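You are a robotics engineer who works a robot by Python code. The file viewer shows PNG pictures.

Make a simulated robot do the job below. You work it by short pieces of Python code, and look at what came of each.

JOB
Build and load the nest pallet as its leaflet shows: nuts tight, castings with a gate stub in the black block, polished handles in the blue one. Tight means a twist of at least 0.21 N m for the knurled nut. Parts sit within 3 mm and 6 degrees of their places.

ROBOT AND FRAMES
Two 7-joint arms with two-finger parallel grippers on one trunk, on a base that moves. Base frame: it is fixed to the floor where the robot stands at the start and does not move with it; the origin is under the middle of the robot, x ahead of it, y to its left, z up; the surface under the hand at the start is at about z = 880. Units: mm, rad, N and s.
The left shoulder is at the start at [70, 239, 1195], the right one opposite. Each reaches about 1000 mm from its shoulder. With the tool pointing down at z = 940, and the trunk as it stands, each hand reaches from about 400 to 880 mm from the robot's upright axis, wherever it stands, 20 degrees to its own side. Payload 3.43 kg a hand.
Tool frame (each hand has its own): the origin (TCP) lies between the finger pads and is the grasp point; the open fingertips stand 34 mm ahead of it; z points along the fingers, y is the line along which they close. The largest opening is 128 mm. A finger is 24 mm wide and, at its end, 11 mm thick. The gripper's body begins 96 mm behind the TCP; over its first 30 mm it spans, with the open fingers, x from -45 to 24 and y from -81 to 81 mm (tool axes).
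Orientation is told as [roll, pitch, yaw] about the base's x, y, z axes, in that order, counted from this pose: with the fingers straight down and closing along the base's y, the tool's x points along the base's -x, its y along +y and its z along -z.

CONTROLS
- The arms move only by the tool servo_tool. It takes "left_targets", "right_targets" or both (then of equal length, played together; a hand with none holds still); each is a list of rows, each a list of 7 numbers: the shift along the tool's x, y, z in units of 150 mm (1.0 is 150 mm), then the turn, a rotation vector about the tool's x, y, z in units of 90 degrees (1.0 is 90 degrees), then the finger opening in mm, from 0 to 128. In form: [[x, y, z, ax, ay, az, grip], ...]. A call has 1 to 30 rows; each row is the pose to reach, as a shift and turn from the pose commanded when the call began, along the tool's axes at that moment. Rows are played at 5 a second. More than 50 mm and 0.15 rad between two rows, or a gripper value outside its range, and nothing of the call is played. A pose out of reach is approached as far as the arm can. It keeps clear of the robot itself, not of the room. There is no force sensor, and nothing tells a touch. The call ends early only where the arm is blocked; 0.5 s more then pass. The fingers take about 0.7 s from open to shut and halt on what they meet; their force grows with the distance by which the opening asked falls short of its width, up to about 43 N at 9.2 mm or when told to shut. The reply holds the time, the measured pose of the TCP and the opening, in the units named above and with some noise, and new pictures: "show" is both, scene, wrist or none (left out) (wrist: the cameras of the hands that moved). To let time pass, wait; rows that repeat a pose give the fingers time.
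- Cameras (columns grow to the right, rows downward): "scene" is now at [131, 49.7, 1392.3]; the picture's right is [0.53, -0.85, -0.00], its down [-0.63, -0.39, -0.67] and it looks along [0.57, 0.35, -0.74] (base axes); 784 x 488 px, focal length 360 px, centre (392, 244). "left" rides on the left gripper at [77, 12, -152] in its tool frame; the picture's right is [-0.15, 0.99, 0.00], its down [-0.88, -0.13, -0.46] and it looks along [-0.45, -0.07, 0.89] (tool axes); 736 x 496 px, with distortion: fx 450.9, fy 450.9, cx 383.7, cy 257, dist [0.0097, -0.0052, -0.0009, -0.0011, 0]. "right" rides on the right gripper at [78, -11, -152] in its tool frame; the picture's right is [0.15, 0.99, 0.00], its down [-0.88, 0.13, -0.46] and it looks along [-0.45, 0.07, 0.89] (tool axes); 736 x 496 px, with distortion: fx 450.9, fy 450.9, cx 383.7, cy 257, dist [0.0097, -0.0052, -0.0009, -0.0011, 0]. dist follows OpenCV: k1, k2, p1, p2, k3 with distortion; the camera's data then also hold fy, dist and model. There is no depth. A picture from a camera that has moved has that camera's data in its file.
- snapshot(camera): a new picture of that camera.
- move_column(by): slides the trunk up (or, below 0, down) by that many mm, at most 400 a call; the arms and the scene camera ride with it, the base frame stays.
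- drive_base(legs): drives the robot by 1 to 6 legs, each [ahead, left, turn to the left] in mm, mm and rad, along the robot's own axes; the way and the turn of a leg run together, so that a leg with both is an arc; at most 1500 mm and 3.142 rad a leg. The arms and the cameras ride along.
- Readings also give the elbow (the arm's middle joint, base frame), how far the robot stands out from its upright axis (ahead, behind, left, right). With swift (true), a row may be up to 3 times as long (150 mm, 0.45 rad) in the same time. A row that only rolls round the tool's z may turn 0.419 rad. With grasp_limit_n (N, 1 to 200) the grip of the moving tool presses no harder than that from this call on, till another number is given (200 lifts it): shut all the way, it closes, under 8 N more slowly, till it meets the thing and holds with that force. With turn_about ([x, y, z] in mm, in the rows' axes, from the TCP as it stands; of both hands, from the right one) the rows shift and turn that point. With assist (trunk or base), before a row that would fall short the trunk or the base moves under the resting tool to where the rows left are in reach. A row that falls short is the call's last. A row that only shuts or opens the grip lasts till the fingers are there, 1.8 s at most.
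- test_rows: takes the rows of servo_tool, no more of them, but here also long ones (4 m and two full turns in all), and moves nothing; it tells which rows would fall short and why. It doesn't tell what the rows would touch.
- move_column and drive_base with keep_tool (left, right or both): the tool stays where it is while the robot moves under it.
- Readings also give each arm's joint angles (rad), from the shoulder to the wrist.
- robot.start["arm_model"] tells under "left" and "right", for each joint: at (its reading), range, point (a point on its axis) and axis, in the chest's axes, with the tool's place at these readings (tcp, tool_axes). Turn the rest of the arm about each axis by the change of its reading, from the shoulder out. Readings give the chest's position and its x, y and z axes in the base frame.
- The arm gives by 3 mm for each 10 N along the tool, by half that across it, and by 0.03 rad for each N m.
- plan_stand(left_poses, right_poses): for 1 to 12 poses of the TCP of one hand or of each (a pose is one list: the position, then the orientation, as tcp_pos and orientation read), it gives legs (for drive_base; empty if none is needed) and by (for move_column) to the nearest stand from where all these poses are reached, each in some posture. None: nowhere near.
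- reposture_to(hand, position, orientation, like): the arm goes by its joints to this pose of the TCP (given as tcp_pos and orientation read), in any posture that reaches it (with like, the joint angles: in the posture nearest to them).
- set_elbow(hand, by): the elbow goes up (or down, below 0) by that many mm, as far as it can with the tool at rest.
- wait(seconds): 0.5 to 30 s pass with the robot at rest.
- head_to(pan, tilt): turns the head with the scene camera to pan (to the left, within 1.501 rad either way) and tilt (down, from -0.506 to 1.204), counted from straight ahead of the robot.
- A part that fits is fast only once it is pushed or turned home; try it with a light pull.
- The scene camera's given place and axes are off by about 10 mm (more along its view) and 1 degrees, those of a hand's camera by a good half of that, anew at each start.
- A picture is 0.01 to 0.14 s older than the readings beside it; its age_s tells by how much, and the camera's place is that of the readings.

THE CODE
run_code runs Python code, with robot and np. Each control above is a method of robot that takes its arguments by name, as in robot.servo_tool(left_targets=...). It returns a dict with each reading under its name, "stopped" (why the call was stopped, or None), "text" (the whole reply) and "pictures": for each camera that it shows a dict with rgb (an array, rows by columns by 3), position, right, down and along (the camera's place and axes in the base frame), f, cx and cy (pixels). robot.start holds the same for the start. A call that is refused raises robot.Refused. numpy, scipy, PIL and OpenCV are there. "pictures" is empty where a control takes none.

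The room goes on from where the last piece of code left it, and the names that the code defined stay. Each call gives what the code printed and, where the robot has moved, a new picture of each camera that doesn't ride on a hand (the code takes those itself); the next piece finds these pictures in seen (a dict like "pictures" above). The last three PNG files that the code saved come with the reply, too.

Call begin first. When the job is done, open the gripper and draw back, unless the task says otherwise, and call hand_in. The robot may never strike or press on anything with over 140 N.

Request:
begin()

```text
The code runs in /workdir/runs/start0.
time_s: 0.0
left_tcp_pos: [428.5, 442.7, 1202.9]
left_orientation: [-0.001, 0.0, 0.001]
left_finger_gap: 128.2
left_joint angles: [-0.075, 2.159, 0.337, 1.997, 2.197, -1.525, 0.538]
left_elbow: [122.4, 592.1, 1439.4]
right_tcp_pos: [733.4, 3.0, 1227.1]
right_orientation: [-0.002, 0.002, 0.0]
right_finger_gap: 128.0
right_joint angles: [1.939, -0.068, -1.484, 0.59, -1.41, 1.906, -2.44]
right_elbow: [468.2, -180.0, 1351.9]
trunk travel left (down, up): [-675.0, 265.0]
robot x, y, heading: [-0.0, 1.0, 0.003]
stands out: [790.0, 299.0, 681.0, 301.0]
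chest position: [5.0, 2.1, 1193.9]
chest axes: [[1.0, 0.0, -0.0037], [0.0, 1.0, -0.002], [0.0037, 0.002, 1.0]]
head pan, tilt: [0.555, 0.833]
at 0 s; pictures: scene
```

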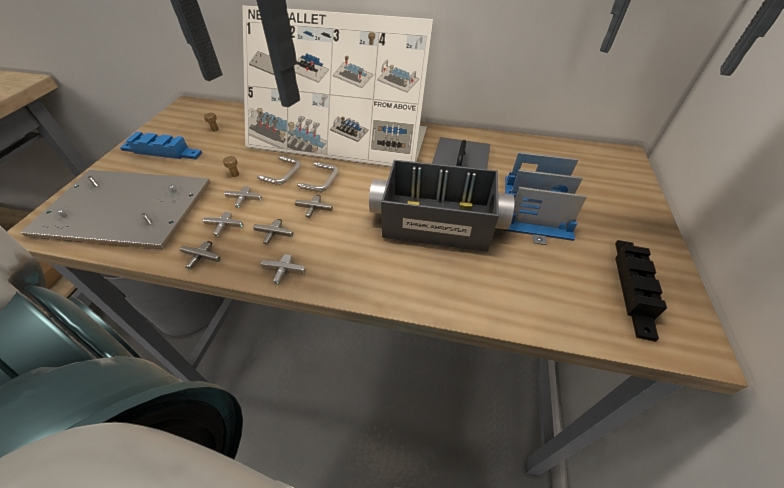

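```python
import cv2, json
from PIL import Image
print(robot.start.keys())
print(robot.start['text'])
print(robot.start['arm_model'])
for c in ['scene','left','right']:
    r=robot.snapshot(camera=c)
    p=r['pictures'][c]
    print({k:v for k,v in p.items() if k!='rgb'})
    Image.fromarray(p['rgb']).resize((p['rgb'].shape[1]*2,p['rgb'].shape[0]*2),Image.LANCZOS).save(c+'.png')
print(r['text'])
```

```text
dict_keys(['stopped', 'text', 'time_s', 'left_tcp_pos', 'left_orientation', 'left_finger_gap', 'left_joint angles', 'left_elbow', 'right_tcp_pos', 'right_orientation', 'right_finger_gap', 'right_joint angles', 'right_elbow', 'trunk travel left (down, up)', 'robot x, y, heading', 'stands out', 'chest position', 'chest axes', 'head pan, tilt', 'pictures', 'arm_model'])
time_s: 0.0
left_tcp_pos: [428.5, 442.7, 1202.9]
left_orientation: [-0.001, 0.0, 0.001]
left_finger_gap: 128.2
left_joint angles: [-0.075, 2.159, 0.337, 1.997, 2.197, -1.525, 0.538]
left_elbow: [122.4, 592.1, 1439.4]
right_tcp_pos: [733.4, 3.0, 1227.1]
right_orientation: [-0.002, 0.002, 0.0]
right_finger_gap: 128.0
right_joint angles: [1.939, -0.068, -1.484, 0.59, -1.41, 1.906, -2.44]
right_elbow: [468.2, -180.0, 1351.9]
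trunk travel left (down, up): [-675.0, 265.0]
robot x, y, heading: [-0.0, 1.0, 0.003]
stands out: [790.0, 299.0, 681.0, 301.0]
chest position: [5.0, 2.1, 1193.9]
chest axes: [[1.0, 0.0, -0.0037], [0.0, 1.0, -0.002], [0.0037, 0.002, 1.0]]
head pan, tilt: [0.555, 0.833]
{'left': {'at': [-0.07435, 2.15862, 0.33615, 1.99753, 2.19702, -1.52524, 0.53774], 'range': [[-1.15192, 2.96706], [-0.40143, 2.56563], [-2.56563, 2.56563], [0.03491, 2.51327], [-2.86234, 2.86234], [-2.00713, 2.00713], [-3.00197, 3.00197]], 'point': [[65.5, 161.0, 0.9], [65.5, 237.1, 1.1], [70.6, 343.9, 72.4], [113.7, 587.2, 245.5], [220.3, 554.4, 260.3], [416.8, 437.4, 250.9], [417.2, 437.6, 195.9]], 'axis': [[0.0, -1.0, -0.002], [0.9975, 0.0001, -0.0705], [-0.0391, -0.8311, -0.5548], [0.2736, 0.5251, -0.8059], [-0.8587, 0.5108, 0.0413], [-0.5114, -0.8593, -0.0061], [-0.0068, -0.0031, 1.0]], 'slides': [False, False, False, False, False, False, False], 'tcp': [418.4, 438.2, 14.9], 'tool_axes': [[-1.0, -0.0009, -0.0068], [-0.0009, 1.0, 0.0031], [0.0068, 0.0031, -1.0]]}, 'right': {'at': [1.93889, -0.0672, -1.48283, 0.58957, -1.4104, 1.90555, -2.44049], 'range': [[-1.15192, 2.96706], [-0.40143, 2.56563], [-2.56563, 2.56563], [0.03491, 2.51327], [-2.86234, 2.86234], [-2.00713, 2.00713], [-3.00197, 3.00197]], 'point': [[65.6, -165.6, 0.3], [65.6, -241.8, 0.1], [185.0, -233.2, 46.7], [460.7, -180.9, 157.4], [557.7, -141.2, 198.4], [722.6, -2.1, 275.0], [722.9, -1.9, 220.0]], 'axis': [[0.0, -1.0, -0.002], [0.3633, 0.0018, -0.9317], [0.9296, 0.0665, 0.3626], [-0.3564, -0.0895, 0.93], [0.7203, 0.6077, 0.3345], [-0.6445, 0.7646, -0.0016], [0.0058, 0.0028, -1.0]], 'slides': [False, False, False, False, False, False, False], 'tcp': [723.9, -1.4, 39.0], 'tool_axes': [[-1.0, 0.0008, -0.0058], [0.0008, 1.0, 0.0028], [0.0058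, 0.0028, -1.0]]}}
{'position': array([ 131. ,   49.7, 1392.3]), 'right': array([ 5.263e-01, -8.503e-01, -3.000e-04]), 'down': array([-0.6316, -0.3907, -0.6696]), 'along': array([ 0.5693,  0.3526, -0.7427]), 'f': 360.4, 'cx': 392.0, 'cy': 244.0, 'age_s': 0.032}
{'position': array([ 348.7,  454.8, 1357.3]), 'right': array([ 0.1458,  0.9894, -0.0011]), 'down': array([ 0.8812, -0.1294,  0.4548]), 'along': array([ 0.4499, -0.0673, -0.8906]), 'f': 450.9, 'cx': 383.7, 'cy': 257.0, 'fy': 450.9, 'dist': array([ 0.0097, -0.0052, -0.0009, -0.0011,  0.    ]), 'model': 'radial', 'age_s': 0.034}
{'position': array([ 655.7,   -8.2, 1379.9]), 'right': array([-0.146 ,  0.9892, -0.0013]), 'down': array([0.882 , 0.1307, 0.4528]), 'along': array([ 0.4481,  0.0649, -0.8916]), 'f': 450.9, 'cx': 383.7, 'cy': 257.0, 'fy': 450.9, 'dist': array([ 0.0097, -0.0052, -0.0009, -0.0011,  0.    ]), 'model': 'radial', 'age_s': 0.051}
taken
at 0 s; pictures: scene.png, left.png, right.png
```

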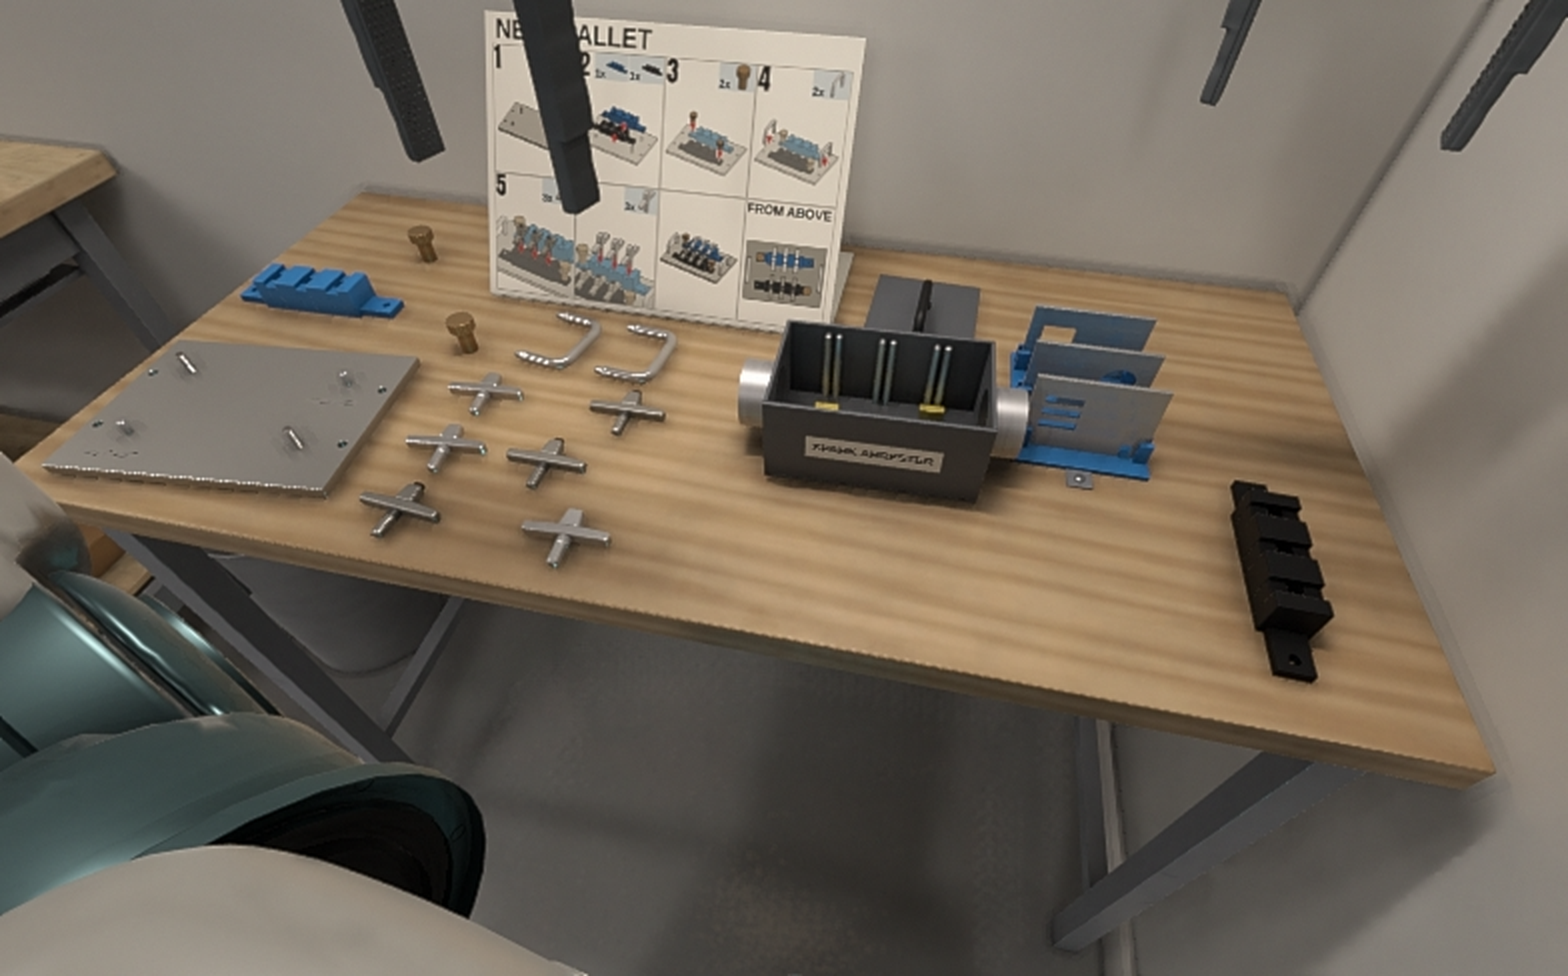

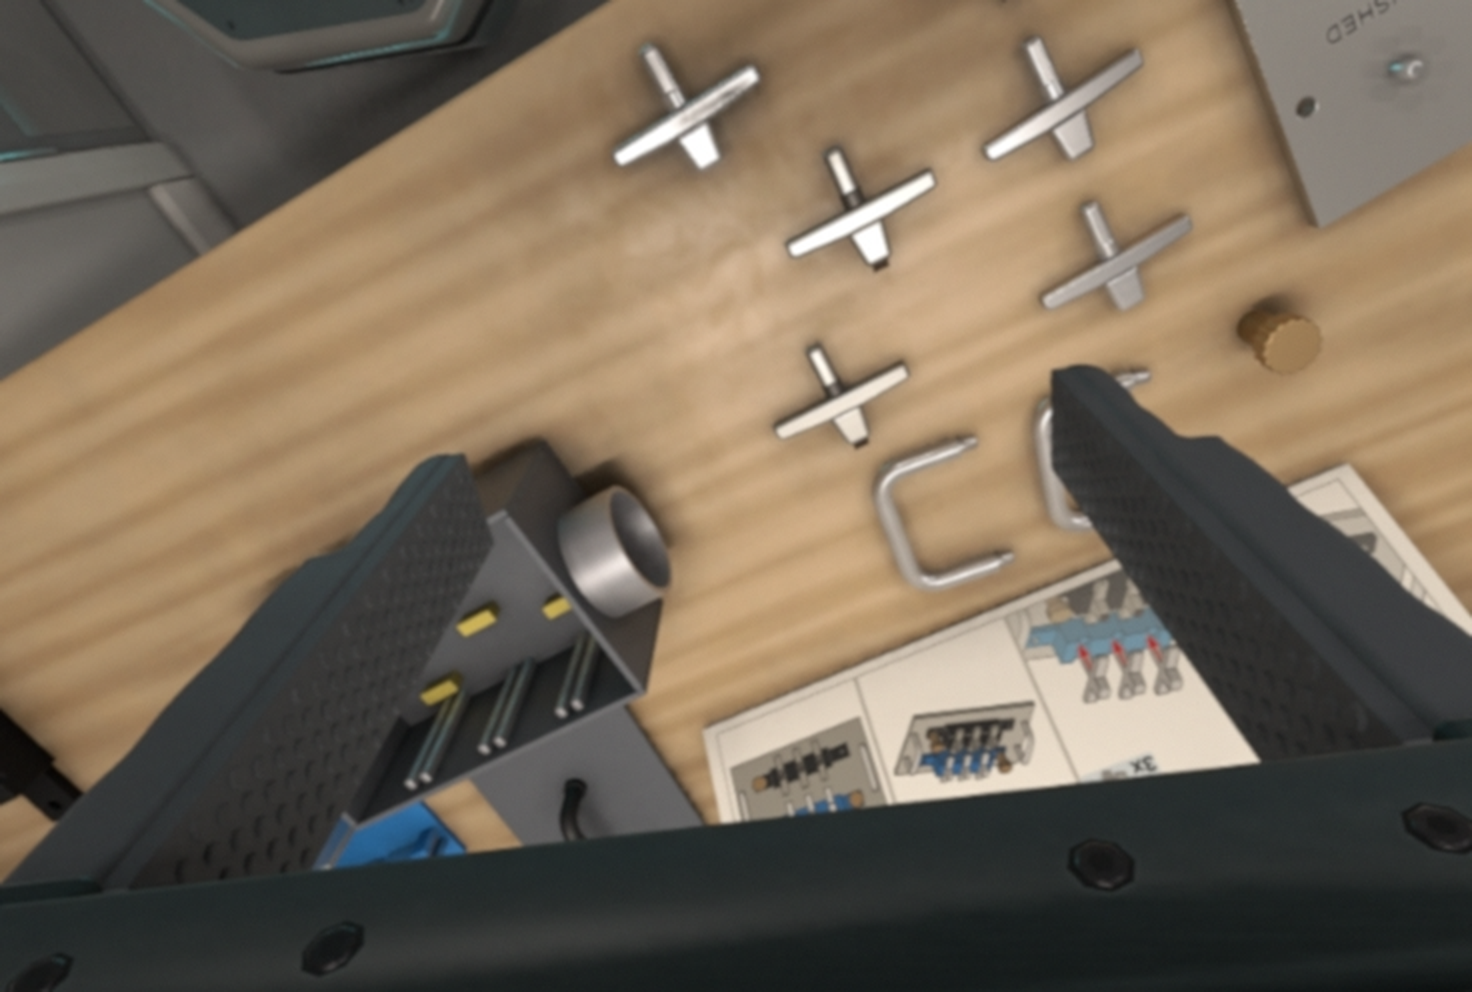

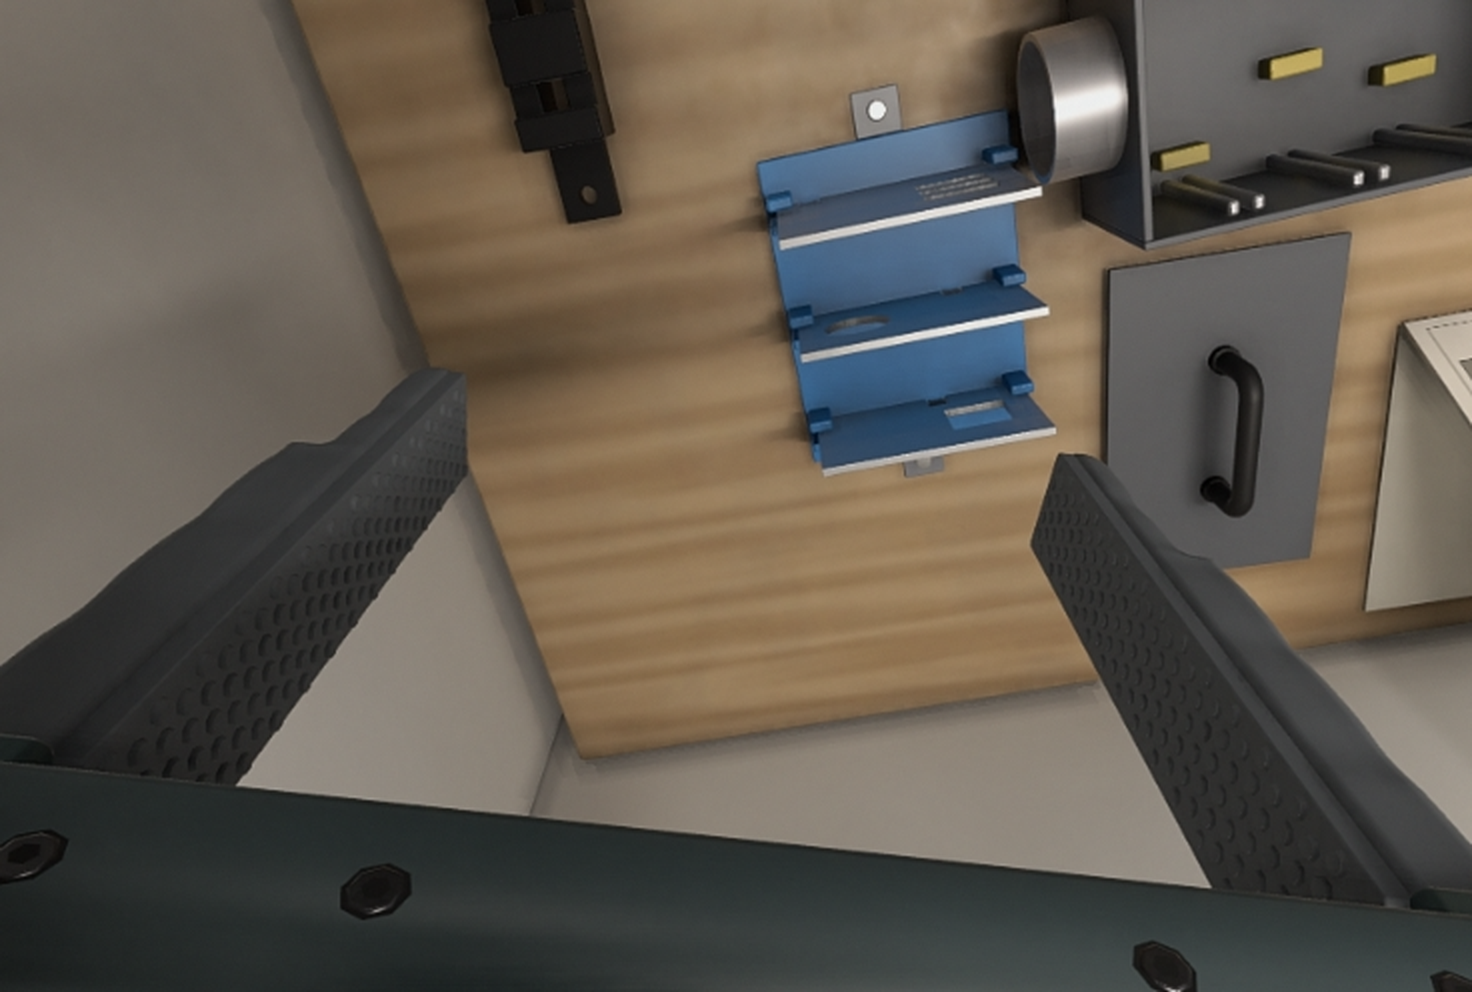

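```python
from scipy.spatial.transform import Rotation as Rot
import pickle, os
np.set_printoptions(precision=3,suppress=True,linewidth=160)
R0=np.diag([-1.,1,-1])
def o2R(o): return Rot.from_euler('xyz',o).as_matrix()@R0
def R2o(R): return Rot.from_matrix(R@R0.T).as_euler('xyz')
def Kof(p):
    return np.array([[p['f'],0,p['cx']],[0,p.get('fy',p['f']),p['cy']],[0,0,1.]]), np.array(p.get('dist',np.zeros(5)),float)
def Rc(p):
    M=np.stack([p['right'],p['down'],p['along']],1)
    U,_,Vt=np.linalg.svd(M); return U@Vt
def ray(p,u,v):
    K,D=Kof(p)
    x=cv2.undistortPoints(np.array([[[u,v]]],float),K,D)[0,0]
    d=Rc(p)@np.array([x[0],x[1],1.]); return np.array(p['position'],float),d/np.linalg.norm(d)
def onz(p,u,v,z=880):
    o,d=ray(p,u,v); return o+d*(z-o[2])/d[2]
def proj(p,X):
    X=np.atleast_2d(np.array(X,float)); K,D=Kof(p)
    Xc=(X-p['position'])@Rc(p)
    uv,_=cv2.projectPoints(Xc.reshape(-1,1,3),np.zeros(3),np.zeros(3),K,D); return uv.reshape(-1,2)
def tri(obs):
    A=np.zeros((3,3));b=np.zeros(3)
    for p,u,v in obs:
        o,d=ray(p,u,v);M=np.eye(3)-np.outer(d,d);A+=M;b+=M@o
    X=np.linalg.solve(A,b)
    return X,[np.round(proj(p,X)[0]-[u,v],1) for p,u,v in obs]
def save(img,name,s=1,crop=None):
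    if isinstance(img,dict): img=img['rgb']
    if crop is not None:
        x0,y0,x1,y1=crop; img=img[y0:y1,x0:x1]
    if s!=1: img=cv2.resize(img,None,fx=s,fy=s,interpolation=cv2.INTER_CUBIC)
    Image.fromarray(img).save(name+'.png')
def snap(c): return robot.snapshot(camera=c)['pictures'][c]
S0=snap('scene');L0=snap('left');R0p=snap('right')
for n,(u,v) in dict(tFR=(746,386),tBR=(645,146),tBL=(181,96),tF=(30,252),pl1=(23,234),pl2=(162,245),pl3=(209,179),pl4=(84,171),blue1=(122,150),blue2=(200,155),blk1=(623,242),blk2=(648,338),nut1=(214,130),nut2=(234,175),leafL=(245,147),leafR=(416,165),h1=(243,198),h2=(314,207),h3=(223,224),h4=(273,232),h5=(200,256),h6=(283,269),u1=(280,172),u2=(320,178),box1=(382,237),box2=(488,251)).items():
    print(n,onz(S0,u,v))
print(robot.snapshot(camera='left').keys())
```

```text
tFR [ 557.076 -274.193  880.   ]
tBR [1145.425  -76.424  880.   ]
tBL [ 701.366 1157.349  880.   ]
tF [149.014 860.165 880.   ]
pl1 [164.939 923.12  880.   ]
pl2 [290.433 665.096 880.   ]
pl3 [473.72  754.018 880.   ]
pl4 [ 339.901 1027.691  880.   ]
blue1 [ 437.515 1034.495  880.   ]
blue2 [525.871 850.383 880.   ]
blk1 [761.781 -82.148 880.   ]
blk2 [ 565.592 -147.554  880.   ]
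nut1 [622.447 914.72  880.   ]
nut2 [514.143 716.947 880.   ]
leafL [608.92  782.676 880.   ]
leafR [769.538 377.768 880.   ]
h1 [468.042 637.551 880.   ]
h2 [526.479 488.151 880.   ]
h3 [390.664 611.105 880.   ]
h4 [427.25  509.419 880.   ]
h5 [310.423 580.587 880.   ]
h6 [368.816 428.001 880.   ]
u1 [578.575 634.43  880.   ]
u2 [610.08  540.532 880.   ]
box1 [529.043 319.151 880.   ]
box2 [603.592 130.037 880.   ]
dict_keys(['stopped', 'text', 'taken', 'pictures'])
at 0 s; pictures: none, as the robot has not moved
```

```python
ims=[]
for pan,tilt in [(1.5,0.8),(1.5,0.3),(-1.2,0.8),(0.3,1.2)]:
    r=robot.head_to(pan=pan,tilt=tilt); ims.append(r['pictures']['scene'])
save(np.vstack([np.hstack([ims[0]['rgb'],ims[1]['rgb']]),np.hstack([ims[2]['rgb'],ims[3]['rgb']])]),'around')
r=robot.head_to(pan=0.555,tilt=0.833)
print(r['text'])
```

```text
time_s: 9.0
left_tcp_pos: [428.2, 442.8, 1202.6]
left_orientation: [-0.002, 0.002, 0.001]
left_finger_gap: 128.2
left_joint angles: [-0.073, 2.157, 0.335, 1.998, 2.197, -1.525, 0.538]
left_elbow: [122.4, 592.1, 1439.4]
right_tcp_pos: [733.1, 3.0, 1227.4]
right_orientation: [-0.002, 0.004, 0.0]
right_finger_gap: 128.0
right_joint angles: [1.939, -0.068, -1.484, 0.588, -1.41, 1.908, -2.442]
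right_elbow: [468.2, -180.0, 1351.9]
trunk travel left (down, up): [-675.0, 265.0]
robot x, y, heading: [-0.0, 1.0, 0.003]
stands out: [790.0, 299.0, 681.0, 301.0]
chest position: [5.1, 2.1, 1193.9]
chest axes: [[1.0, 0.0, -0.0037], [0.0, 1.0, -0.0019], [0.0037, 0.0019, 1.0]]
head pan, tilt: [0.553, 0.834]
at 9 s; pictures: scene, around.png
```

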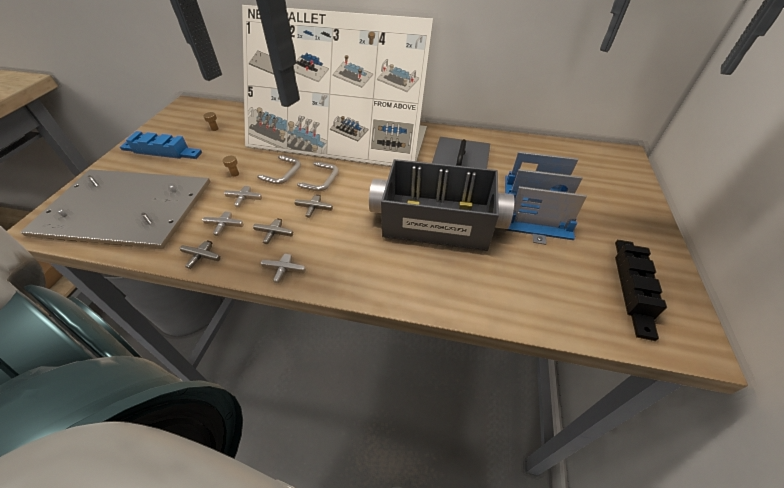

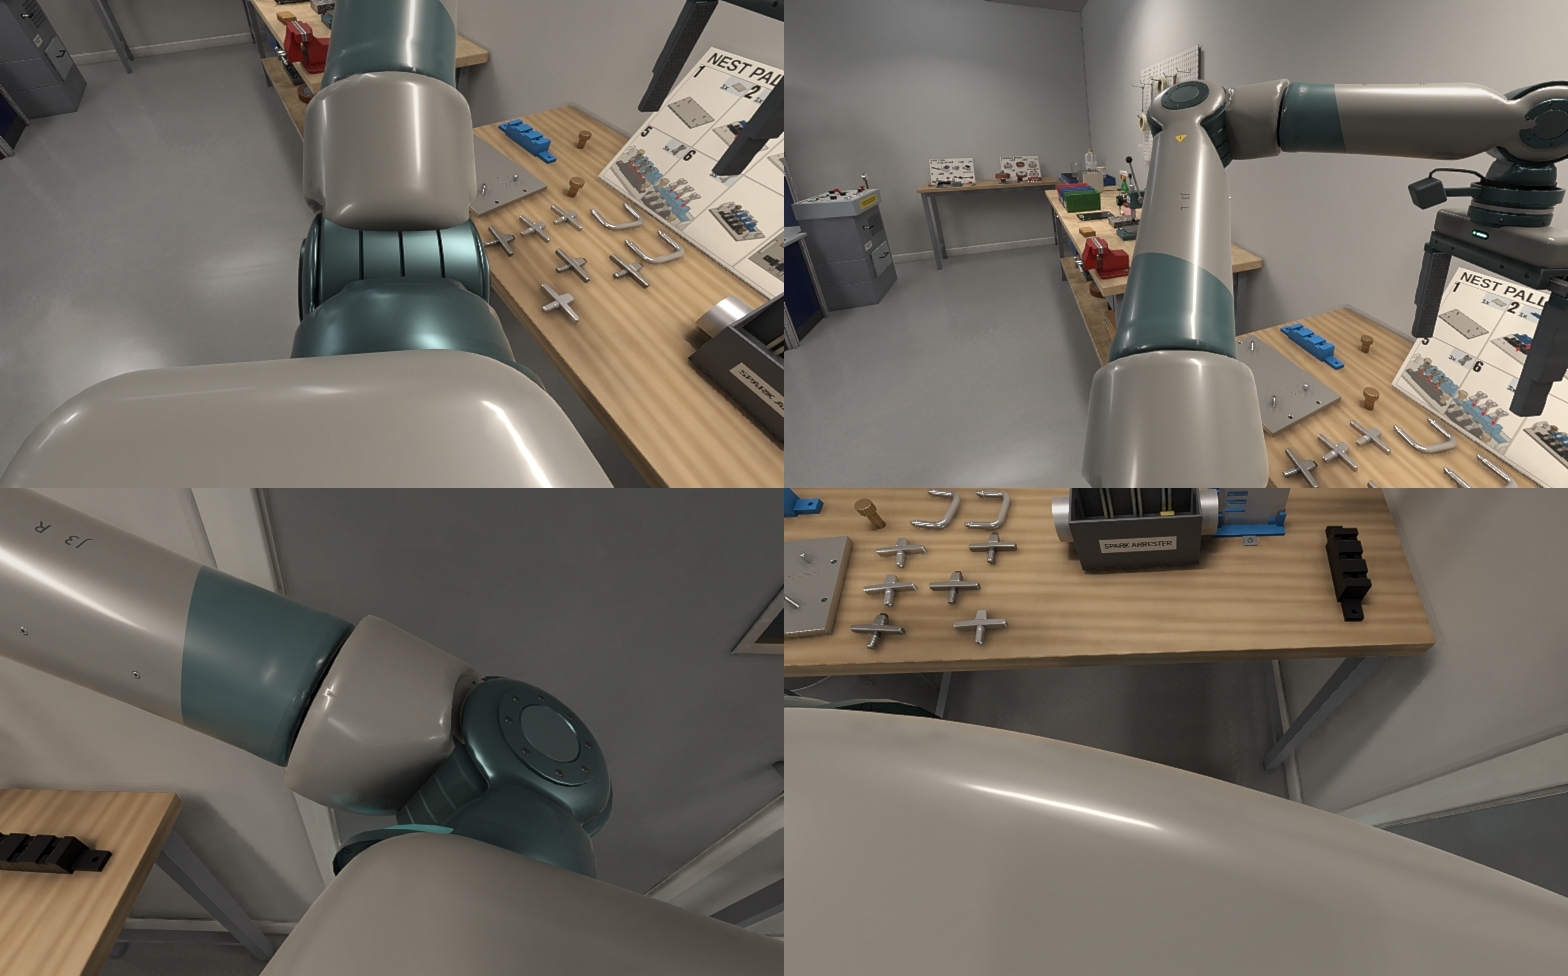

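```python
TH=np.deg2rad(19.8)
A_=np.array([np.cos(TH),np.sin(TH),0]);B_=np.array([-np.sin(TH),np.cos(TH),0]);Z_=np.array([0,0,1.])
def toT(X): X=np.array(X,float); return np.array([X@A_,X@B_,X[2]])
def frT(a,b,z): return a*A_+b*B_+z*Z_
def onplane(p,u,v,n,d):
    o,dd=ray(p,u,v); return o+dd*(d-o@n)/(dd@n)
bl=onz(L0,1350/2,465/2);br=onz(L0,705/2,730/2)
print(toT(bl),toT(br),toT(onz(S0,245,147)),toT(onz(S0,416,165)))
print(toT(onplane(S0,243,6,B_,toT(bl)[1])),toT(onplane(S0,433,19,B_,toT(br)[1])))
last=robot.wait(seconds=0.5)
CMD={}
def meas(h,r=None):
    r=r or last
    return np.array(r[h+'_tcp_pos'],float),o2R(r[h+'_orientation'])
def sync(h,n=1):
    global last
    ps=[];os_=[]
    for i in range(n):
        last=robot.wait(seconds=0.5); p,R=meas(h); ps.append(p); os_.append(R)
    CMD[h]=[np.mean(ps,0),Rot.from_matrix(os_).mean().as_matrix(),CMD[h][2] if h in CMD else 128.]
sync('left',4);sync('right',4)
def mkrows(h,way):
    p0,Rr,_=CMD[h]; rows=[]
    for p,R,g in way:
        rows.append(list(Rr.T@(p-p0)/150)+list(Rot.from_matrix(Rr.T@R).as_rotvec()/(np.pi/2))+[float(g)])
    return rows
def interp(p0,Ra,p1,Rb,g,step=40,astep=0.13,g0=None):
    rv=Rot.from_matrix(Ra.T@Rb).as_rotvec()
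    n=max(1,int(np.ceil(max(np.linalg.norm(p1-p0)/step,np.linalg.norm(rv)/astep))))
    return [(p0+(p1-p0)*k/n,Ra@Rot.from_rotvec(rv*k/n).as_matrix(),g) for k in range(1,n+1)]
def play(h,way,quiet=False,**kw):
    global last
    i=0
    while i<len(way):
        ch=way[i:i+30]
        # keep each call's turn below 170 deg
        k=0
        while k<len(ch) and Rot.from_matrix(CMD[h][1].T@ch[k][1]).magnitude()<2.9: k+=1
        ch=ch[:max(k,1)]
        r=robot.servo_tool(**{h+'_targets':mkrows(h,ch)},**kw); last=r
        CMD[h]=[ch[-1][0].copy(),ch[-1][1].copy(),ch[-1][2]]
        if r['stopped']:
            print('STOPPED',r['stopped']); print(r['text'][:600])
            p,R=meas(h); CMD[h][0]=p;CMD[h][1]=R
            return r
        i+=len(ch)
    if not quiet: rep(h)
    return r
def rep(h):
    p,R=meas(h)
    print(h,'pos',p,'T',toT(p),'err',p-CMD[h][0],'aerr',Rot.from_matrix(R@CMD[h][1].T).as_rotvec(),'gap',last[h+'_finger_gap'],'q',last[h+'_joint angles'])
def move(h,p=None,R=None,g=None,step=40,astep=0.13,**kw):
    p0,Ra,g0=CMD[h]
    p=p0 if p is None else np.array(p,float); R=Ra if R is None else R; g=g0 if g is None else g
    return play(h,interp(p0,Ra,p,R,g,step,astep),**kw)
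def test(h,poses):
    way=[];p0,Ra,g=CMD[h]
    for p,R in poses:
        way+=interp(p0,Ra,np.array(p,float),R,g,200,0.7);p0,Ra=np.array(p,float),R
    r=robot.test_rows(**{h+'_targets':mkrows(h,way)}); print(r['text']); return r
def Rz(a): return Rot.from_euler('z',a).as_matrix()
def RT(yaw=0,pitch=0,roll=0):
    # degrees, in table frame; pitch>0 points fingers ahead
    return Rz(TH+np.deg2rad(yaw))@Rot.from_euler('y',-np.deg2rad(pitch)).as_matrix()@Rot.from_euler('x',np.deg2rad(roll)).as_matrix()@R0
CAM={'left':np.array([77,12,-152.]),'right':np.array([78,-11,-152.])}
print(toT(CMD['left'][0]),toT(CMD['right'][0]))
test('left',[(frT(720,310,1130),RT(0,50))])
```

```text
[827.664 505.639 880.   ] [821.607  79.424 880.   ] [838.043 530.14  880.   ] [852.008  94.763 880.   ]
[ 958.948  505.639 1157.892] [ 846.049   79.424 1189.869]
[ 552.912  271.669 1202.6  ] [ 690.776 -245.506 1227.4  ]
every row is in reach
at 14 s; pictures: scene
```

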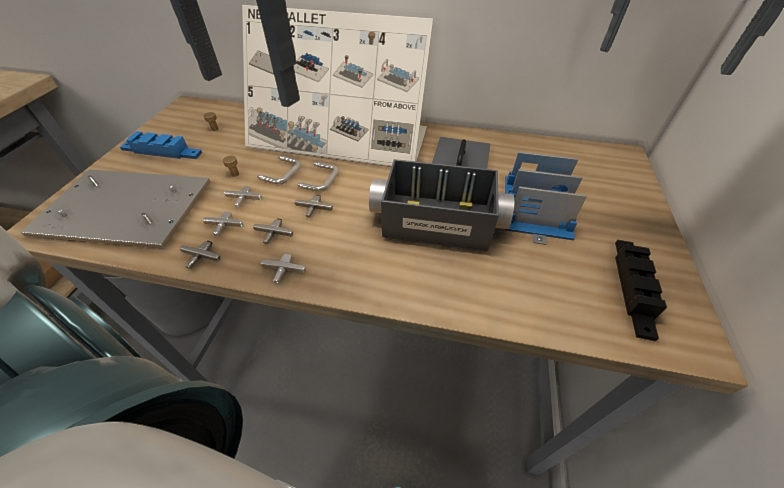

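```python
move('left',frT(700,290,1100),RT(0,50))
p=snap('left'); Lf=p
save(p['rgb'][::-1,::-1],'leaf',2)
```

```text
left pos [ 559.3  508.9 1103.6] T [ 698.618  289.358 1103.6  ] err [-1.083 -1.072  3.6  ] aerr [ 0.002  0.001 -0.001] gap 128.2 q [-0.147, 1.859, 0.15, 2.302, 0.897, -1.087, 1.408]
at 17 s; pictures: scene, leaf.png
```

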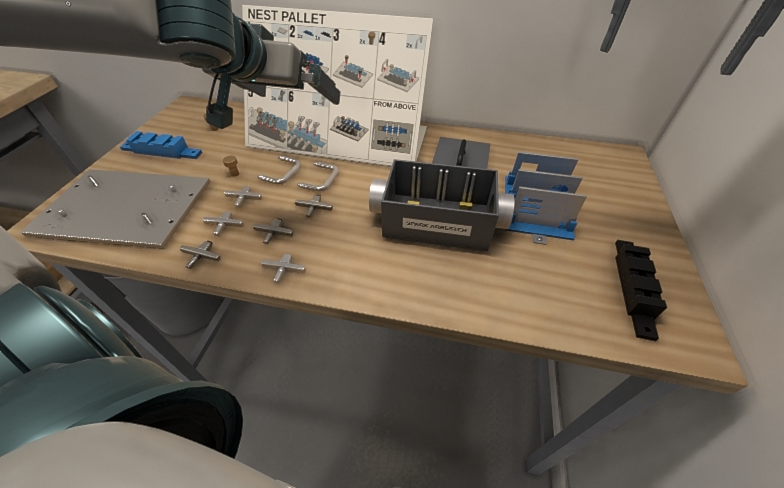

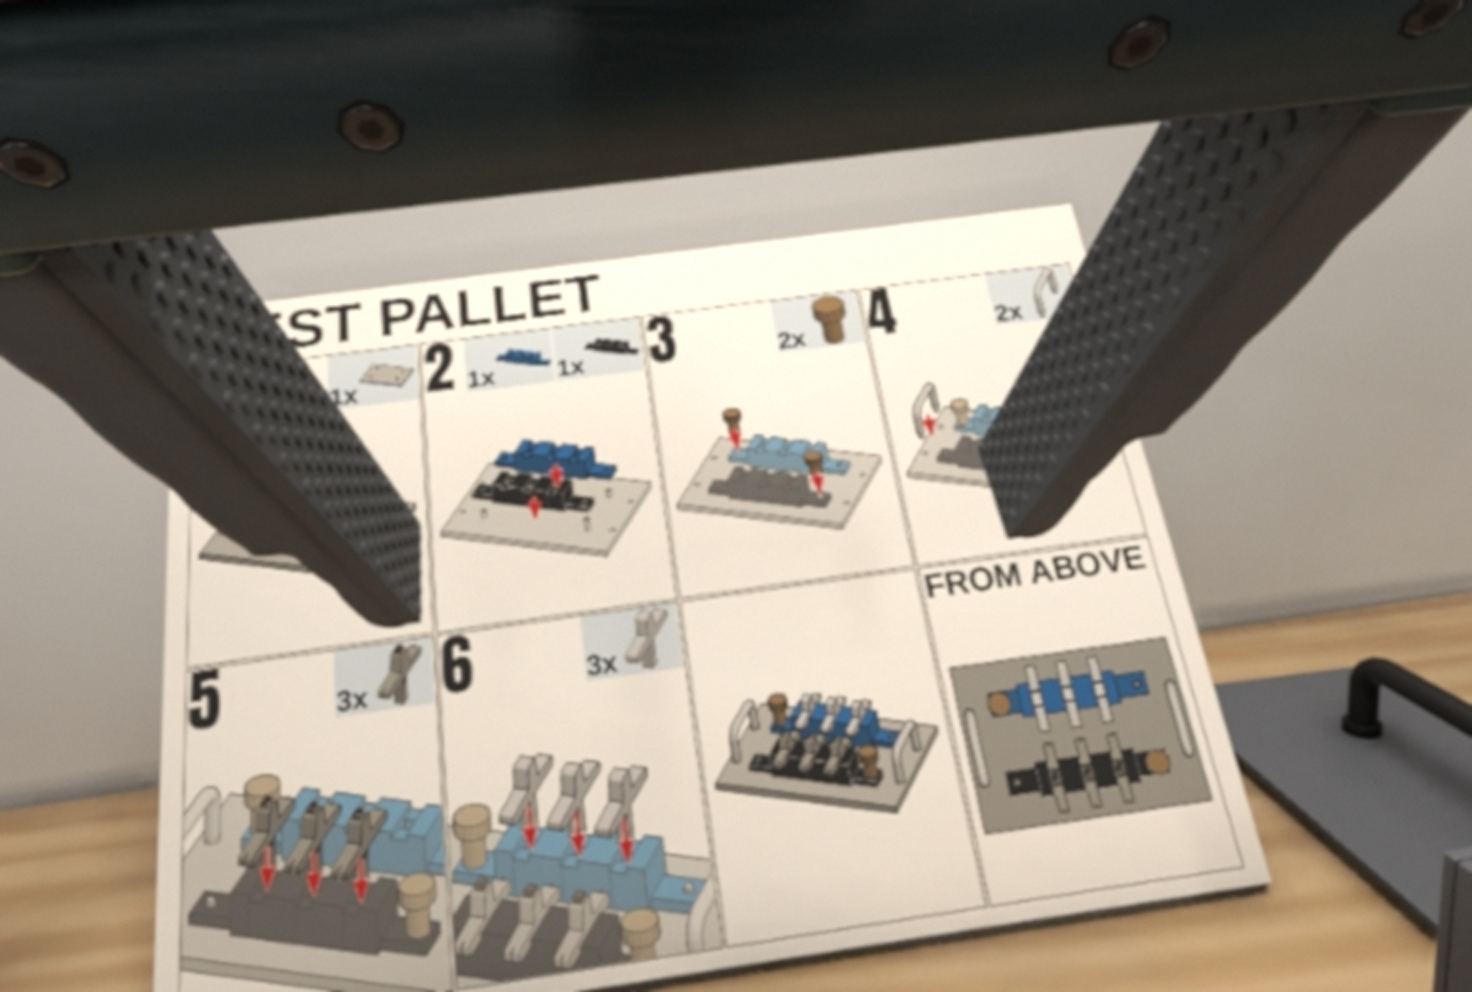

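```python
def flipuv(u,v,s=2): return 735-(u+0.5)/s+0.5,495-(v+0.5)/s+0.5
X,e=tri([(Lf,*flipuv(1072,205)),(S0,433,19)]);print(toT(X),e)
X,e=tri([(Lf,*flipuv(1268,882)),(L0,705/2,730/2)]);print(toT(X),e)
last=robot.wait(seconds=1);rep('left')
```

```text
[ 950.807   88.513 1154.424] [array([3.3, 5.3]), array([0.9, 3.1])]
[816.764  82.399 886.527] [array([0.4, 0.1]), array([-0.2, -0.1])]
left pos [ 558.9  508.8 1104. ] T [ 698.208  289.4   1104.   ] err [-1.483 -1.172  4.   ] aerr [ 0.002  0.001 -0.001] gap 128.2 q [-0.145, 1.859, 0.148, 2.302, 0.899, -1.087, 1.408]
at 18 s; pictures: scene
```

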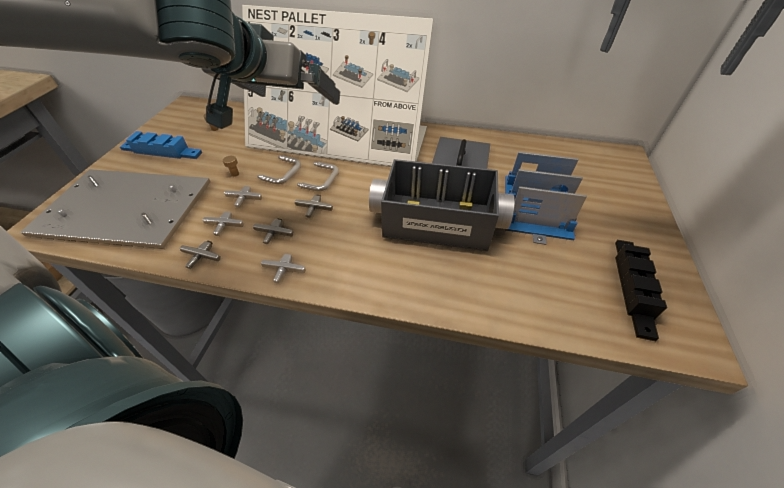

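```python
move('left',frT(520,300,1220),RT(0,0))
r=robot.drive_base(legs=[[-51,141,0],[0,0,TH]]); last=r
print(r['text'])
sync('left',3);sync('right',3)
print(toT(CMD['right'][0]),toT(last['right_elbow']),R2o(CMD['right'][1]))
```

```text
left pos [ 385.4  457.1 1223.5] T [ 517.453  299.527 1223.5  ] err [-2.237 -1.308  3.5  ] aerr [ 0.003 -0.005 -0.002] gap 128.2 q [0.117, 2.142, 0.223, 2.051, 2.224, -1.581, 0.862]
time_s: 22.2
left_tcp_pos: [152.4, 700.2, 1223.5]
left_orientation: [0.001, -0.005, 0.697]
left_finger_gap: 128.2
left_joint angles: [0.115, 2.143, 0.223, 2.051, 2.225, -1.581, 0.862]
left_elbow: [-189.9, 723.7, 1434.5]
right_tcp_pos: [635.8, 395.7, 1227.1]
right_orientation: [-0.002, 0.003, 0.352]
right_finger_gap: 128.0
right_joint angles: [1.937, -0.066, -1.484, 0.59, -1.41, 1.906, -2.44]
right_elbow: [447.9, 134.4, 1354.3]
trunk travel left (down, up): [-676.0, 264.0]
robot x, y, heading: [-52.0, 139.2, 0.354]
stands out: [790.0, 299.0, 685.0, 302.0]
chest position: [-47.4, 142.9, 1195.9]
chest axes: [[0.9381, 0.3464, -0.0038], [-0.3464, 0.9381, -0.0014], [0.0031, 0.0026, 1.0]]
head pan, tilt: [0.553, 0.834]
[ 731.686  157.14  1227.5  ] [ 466.947  -25.266 1354.3  ] [-0.002  0.003  0.352]
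at 25 s; pictures: scene
```

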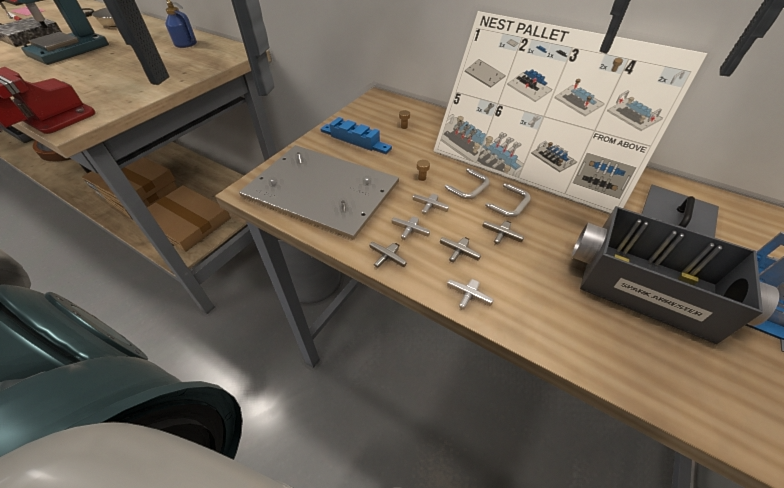

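```python
test('right',[(frT(760,190,1070),RT(0,40)),(frT(790,190,1010),RT(0,40)),(frT(790,400,1010),RT(0,40))])
move('right',frT(700,200,1130),RT(0,40))
move('right',frT(790,200,1020),RT(0,40),step=25)
p=snap('right'); LfA=p
save(p['rgb'][::-1,::-1],'leafA',2)
print(toT(last['right_elbow']))
```

```text
right hand would fall short: row 5 (row 5: joint 2 at its end (1 is at the shoulder); short by 5.0 mm and 0.0 rad; no clear posture reaches the last pose from here; it does with the base 100.0 mm ahead and 0.0 to the left; it does with the tool turned by [0.192, 0.07, 0.175] rad about the base axes; with assist the robot looks for a place from which the rows are in reach)
right pos [ 591.7  424.8 1128.7] T [ 700.615  199.255 1128.7  ] err [ 0.831 -0.493 -1.3  ] aerr [-0.    -0.002  0.001] gap 128.0 q [1.873, 0.187, -1.653, 1.67, -1.981, 1.466, -1.613]
right pos [ 674.4  454.2 1021.3] T [ 788.385  198.903 1021.3  ] err [-1.148 -1.579  1.3  ] aerr [-0.    -0.002  0.001] gap 128.0 q [1.698, 0.131, -1.749, 1.396, -2.117, 1.262, -1.728]
[ 498.965 -109.917 1246.6  ]
at 30 s; pictures: scene, leafA.png
```

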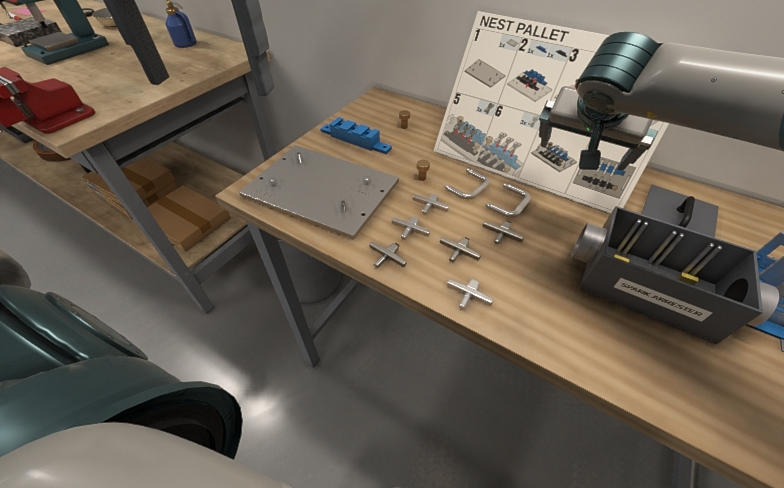

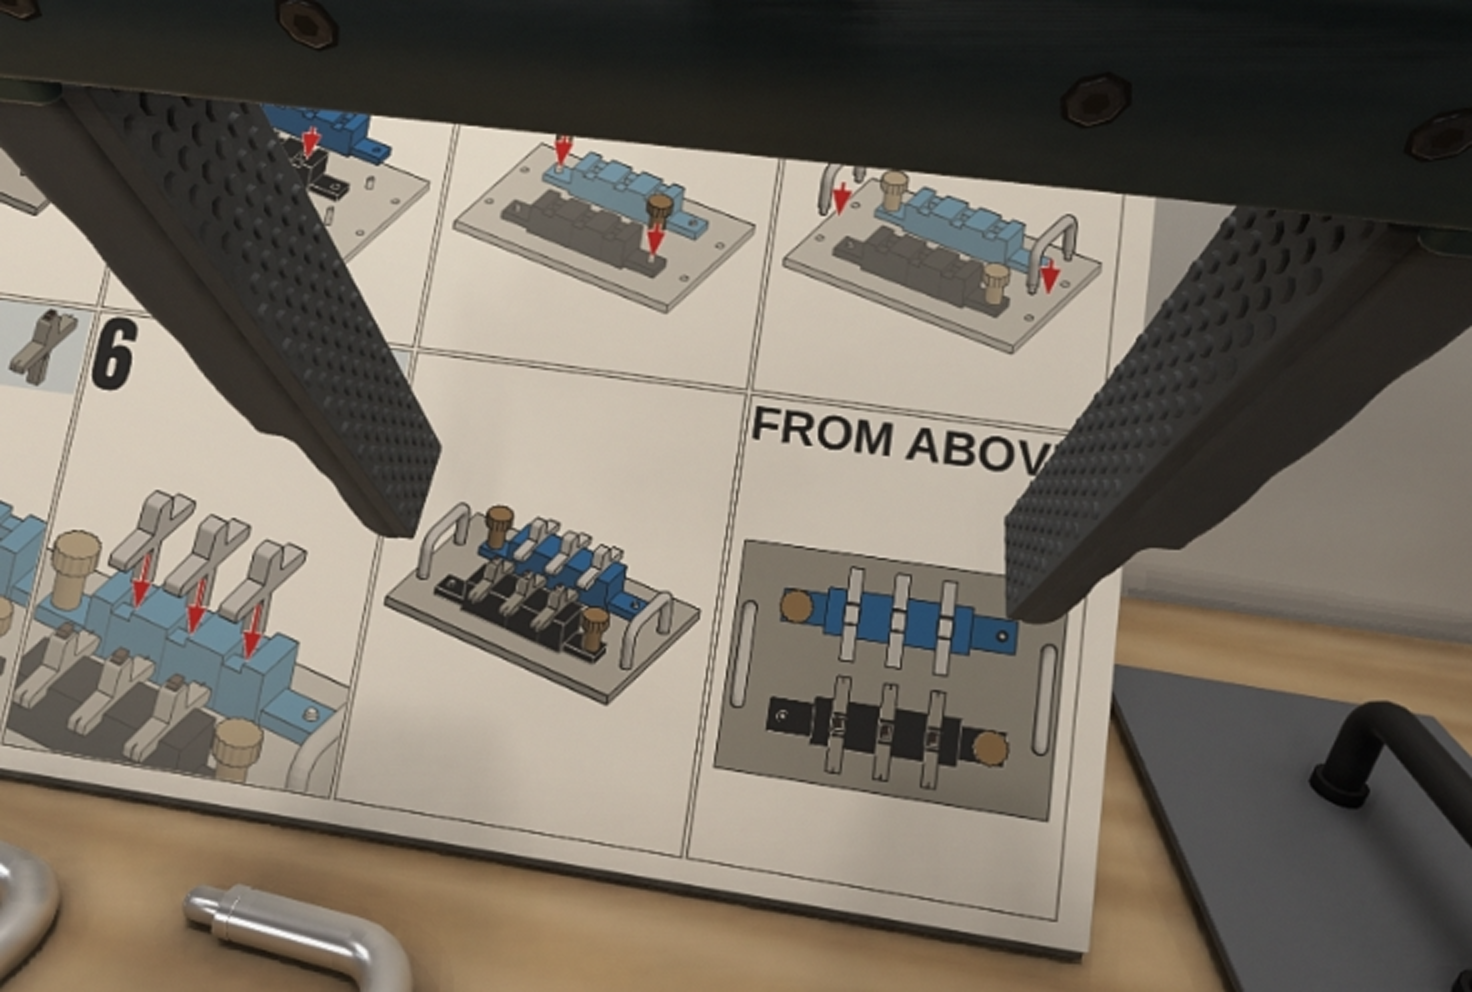

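```python
move('right',frT(780,330,1020),RT(20,40),step=25)
p=snap('right'); LfB=p
save(p['rgb'][::-1,::-1],'leafB',2)
move('right',frT(820,340,1140),RT(20,40),step=25)
p=snap('right'); LfC=p
save(p['rgb'][::-1,::-1],'leafC',2)
save(LfA['rgb'][::-1,::-1],'leafA2',4,(180,230,560,430))
```

```text
right pos [ 622.2  572.1 1020.9] T [ 779.208  327.515 1020.9  ] err [ 0.097 -2.606  0.9  ] aerr [ 0.004 -0.     0.001] gap 128.0 q [1.669, -0.049, -1.71, 1.206, -2.04, 1.07, -2.053]
right pos [ 655.   596.4 1140.3] T [ 818.3    339.268 1140.3  ] err [-1.351 -1.265  0.3  ] aerr [0.003 0.003 0.004] gap 128.0 q [1.794, -0.143, -1.6, 0.902, -1.838, 1.133, -2.342]
at 33 s; pictures: scene, leafB.png, leafC.png, leafA2.png
```

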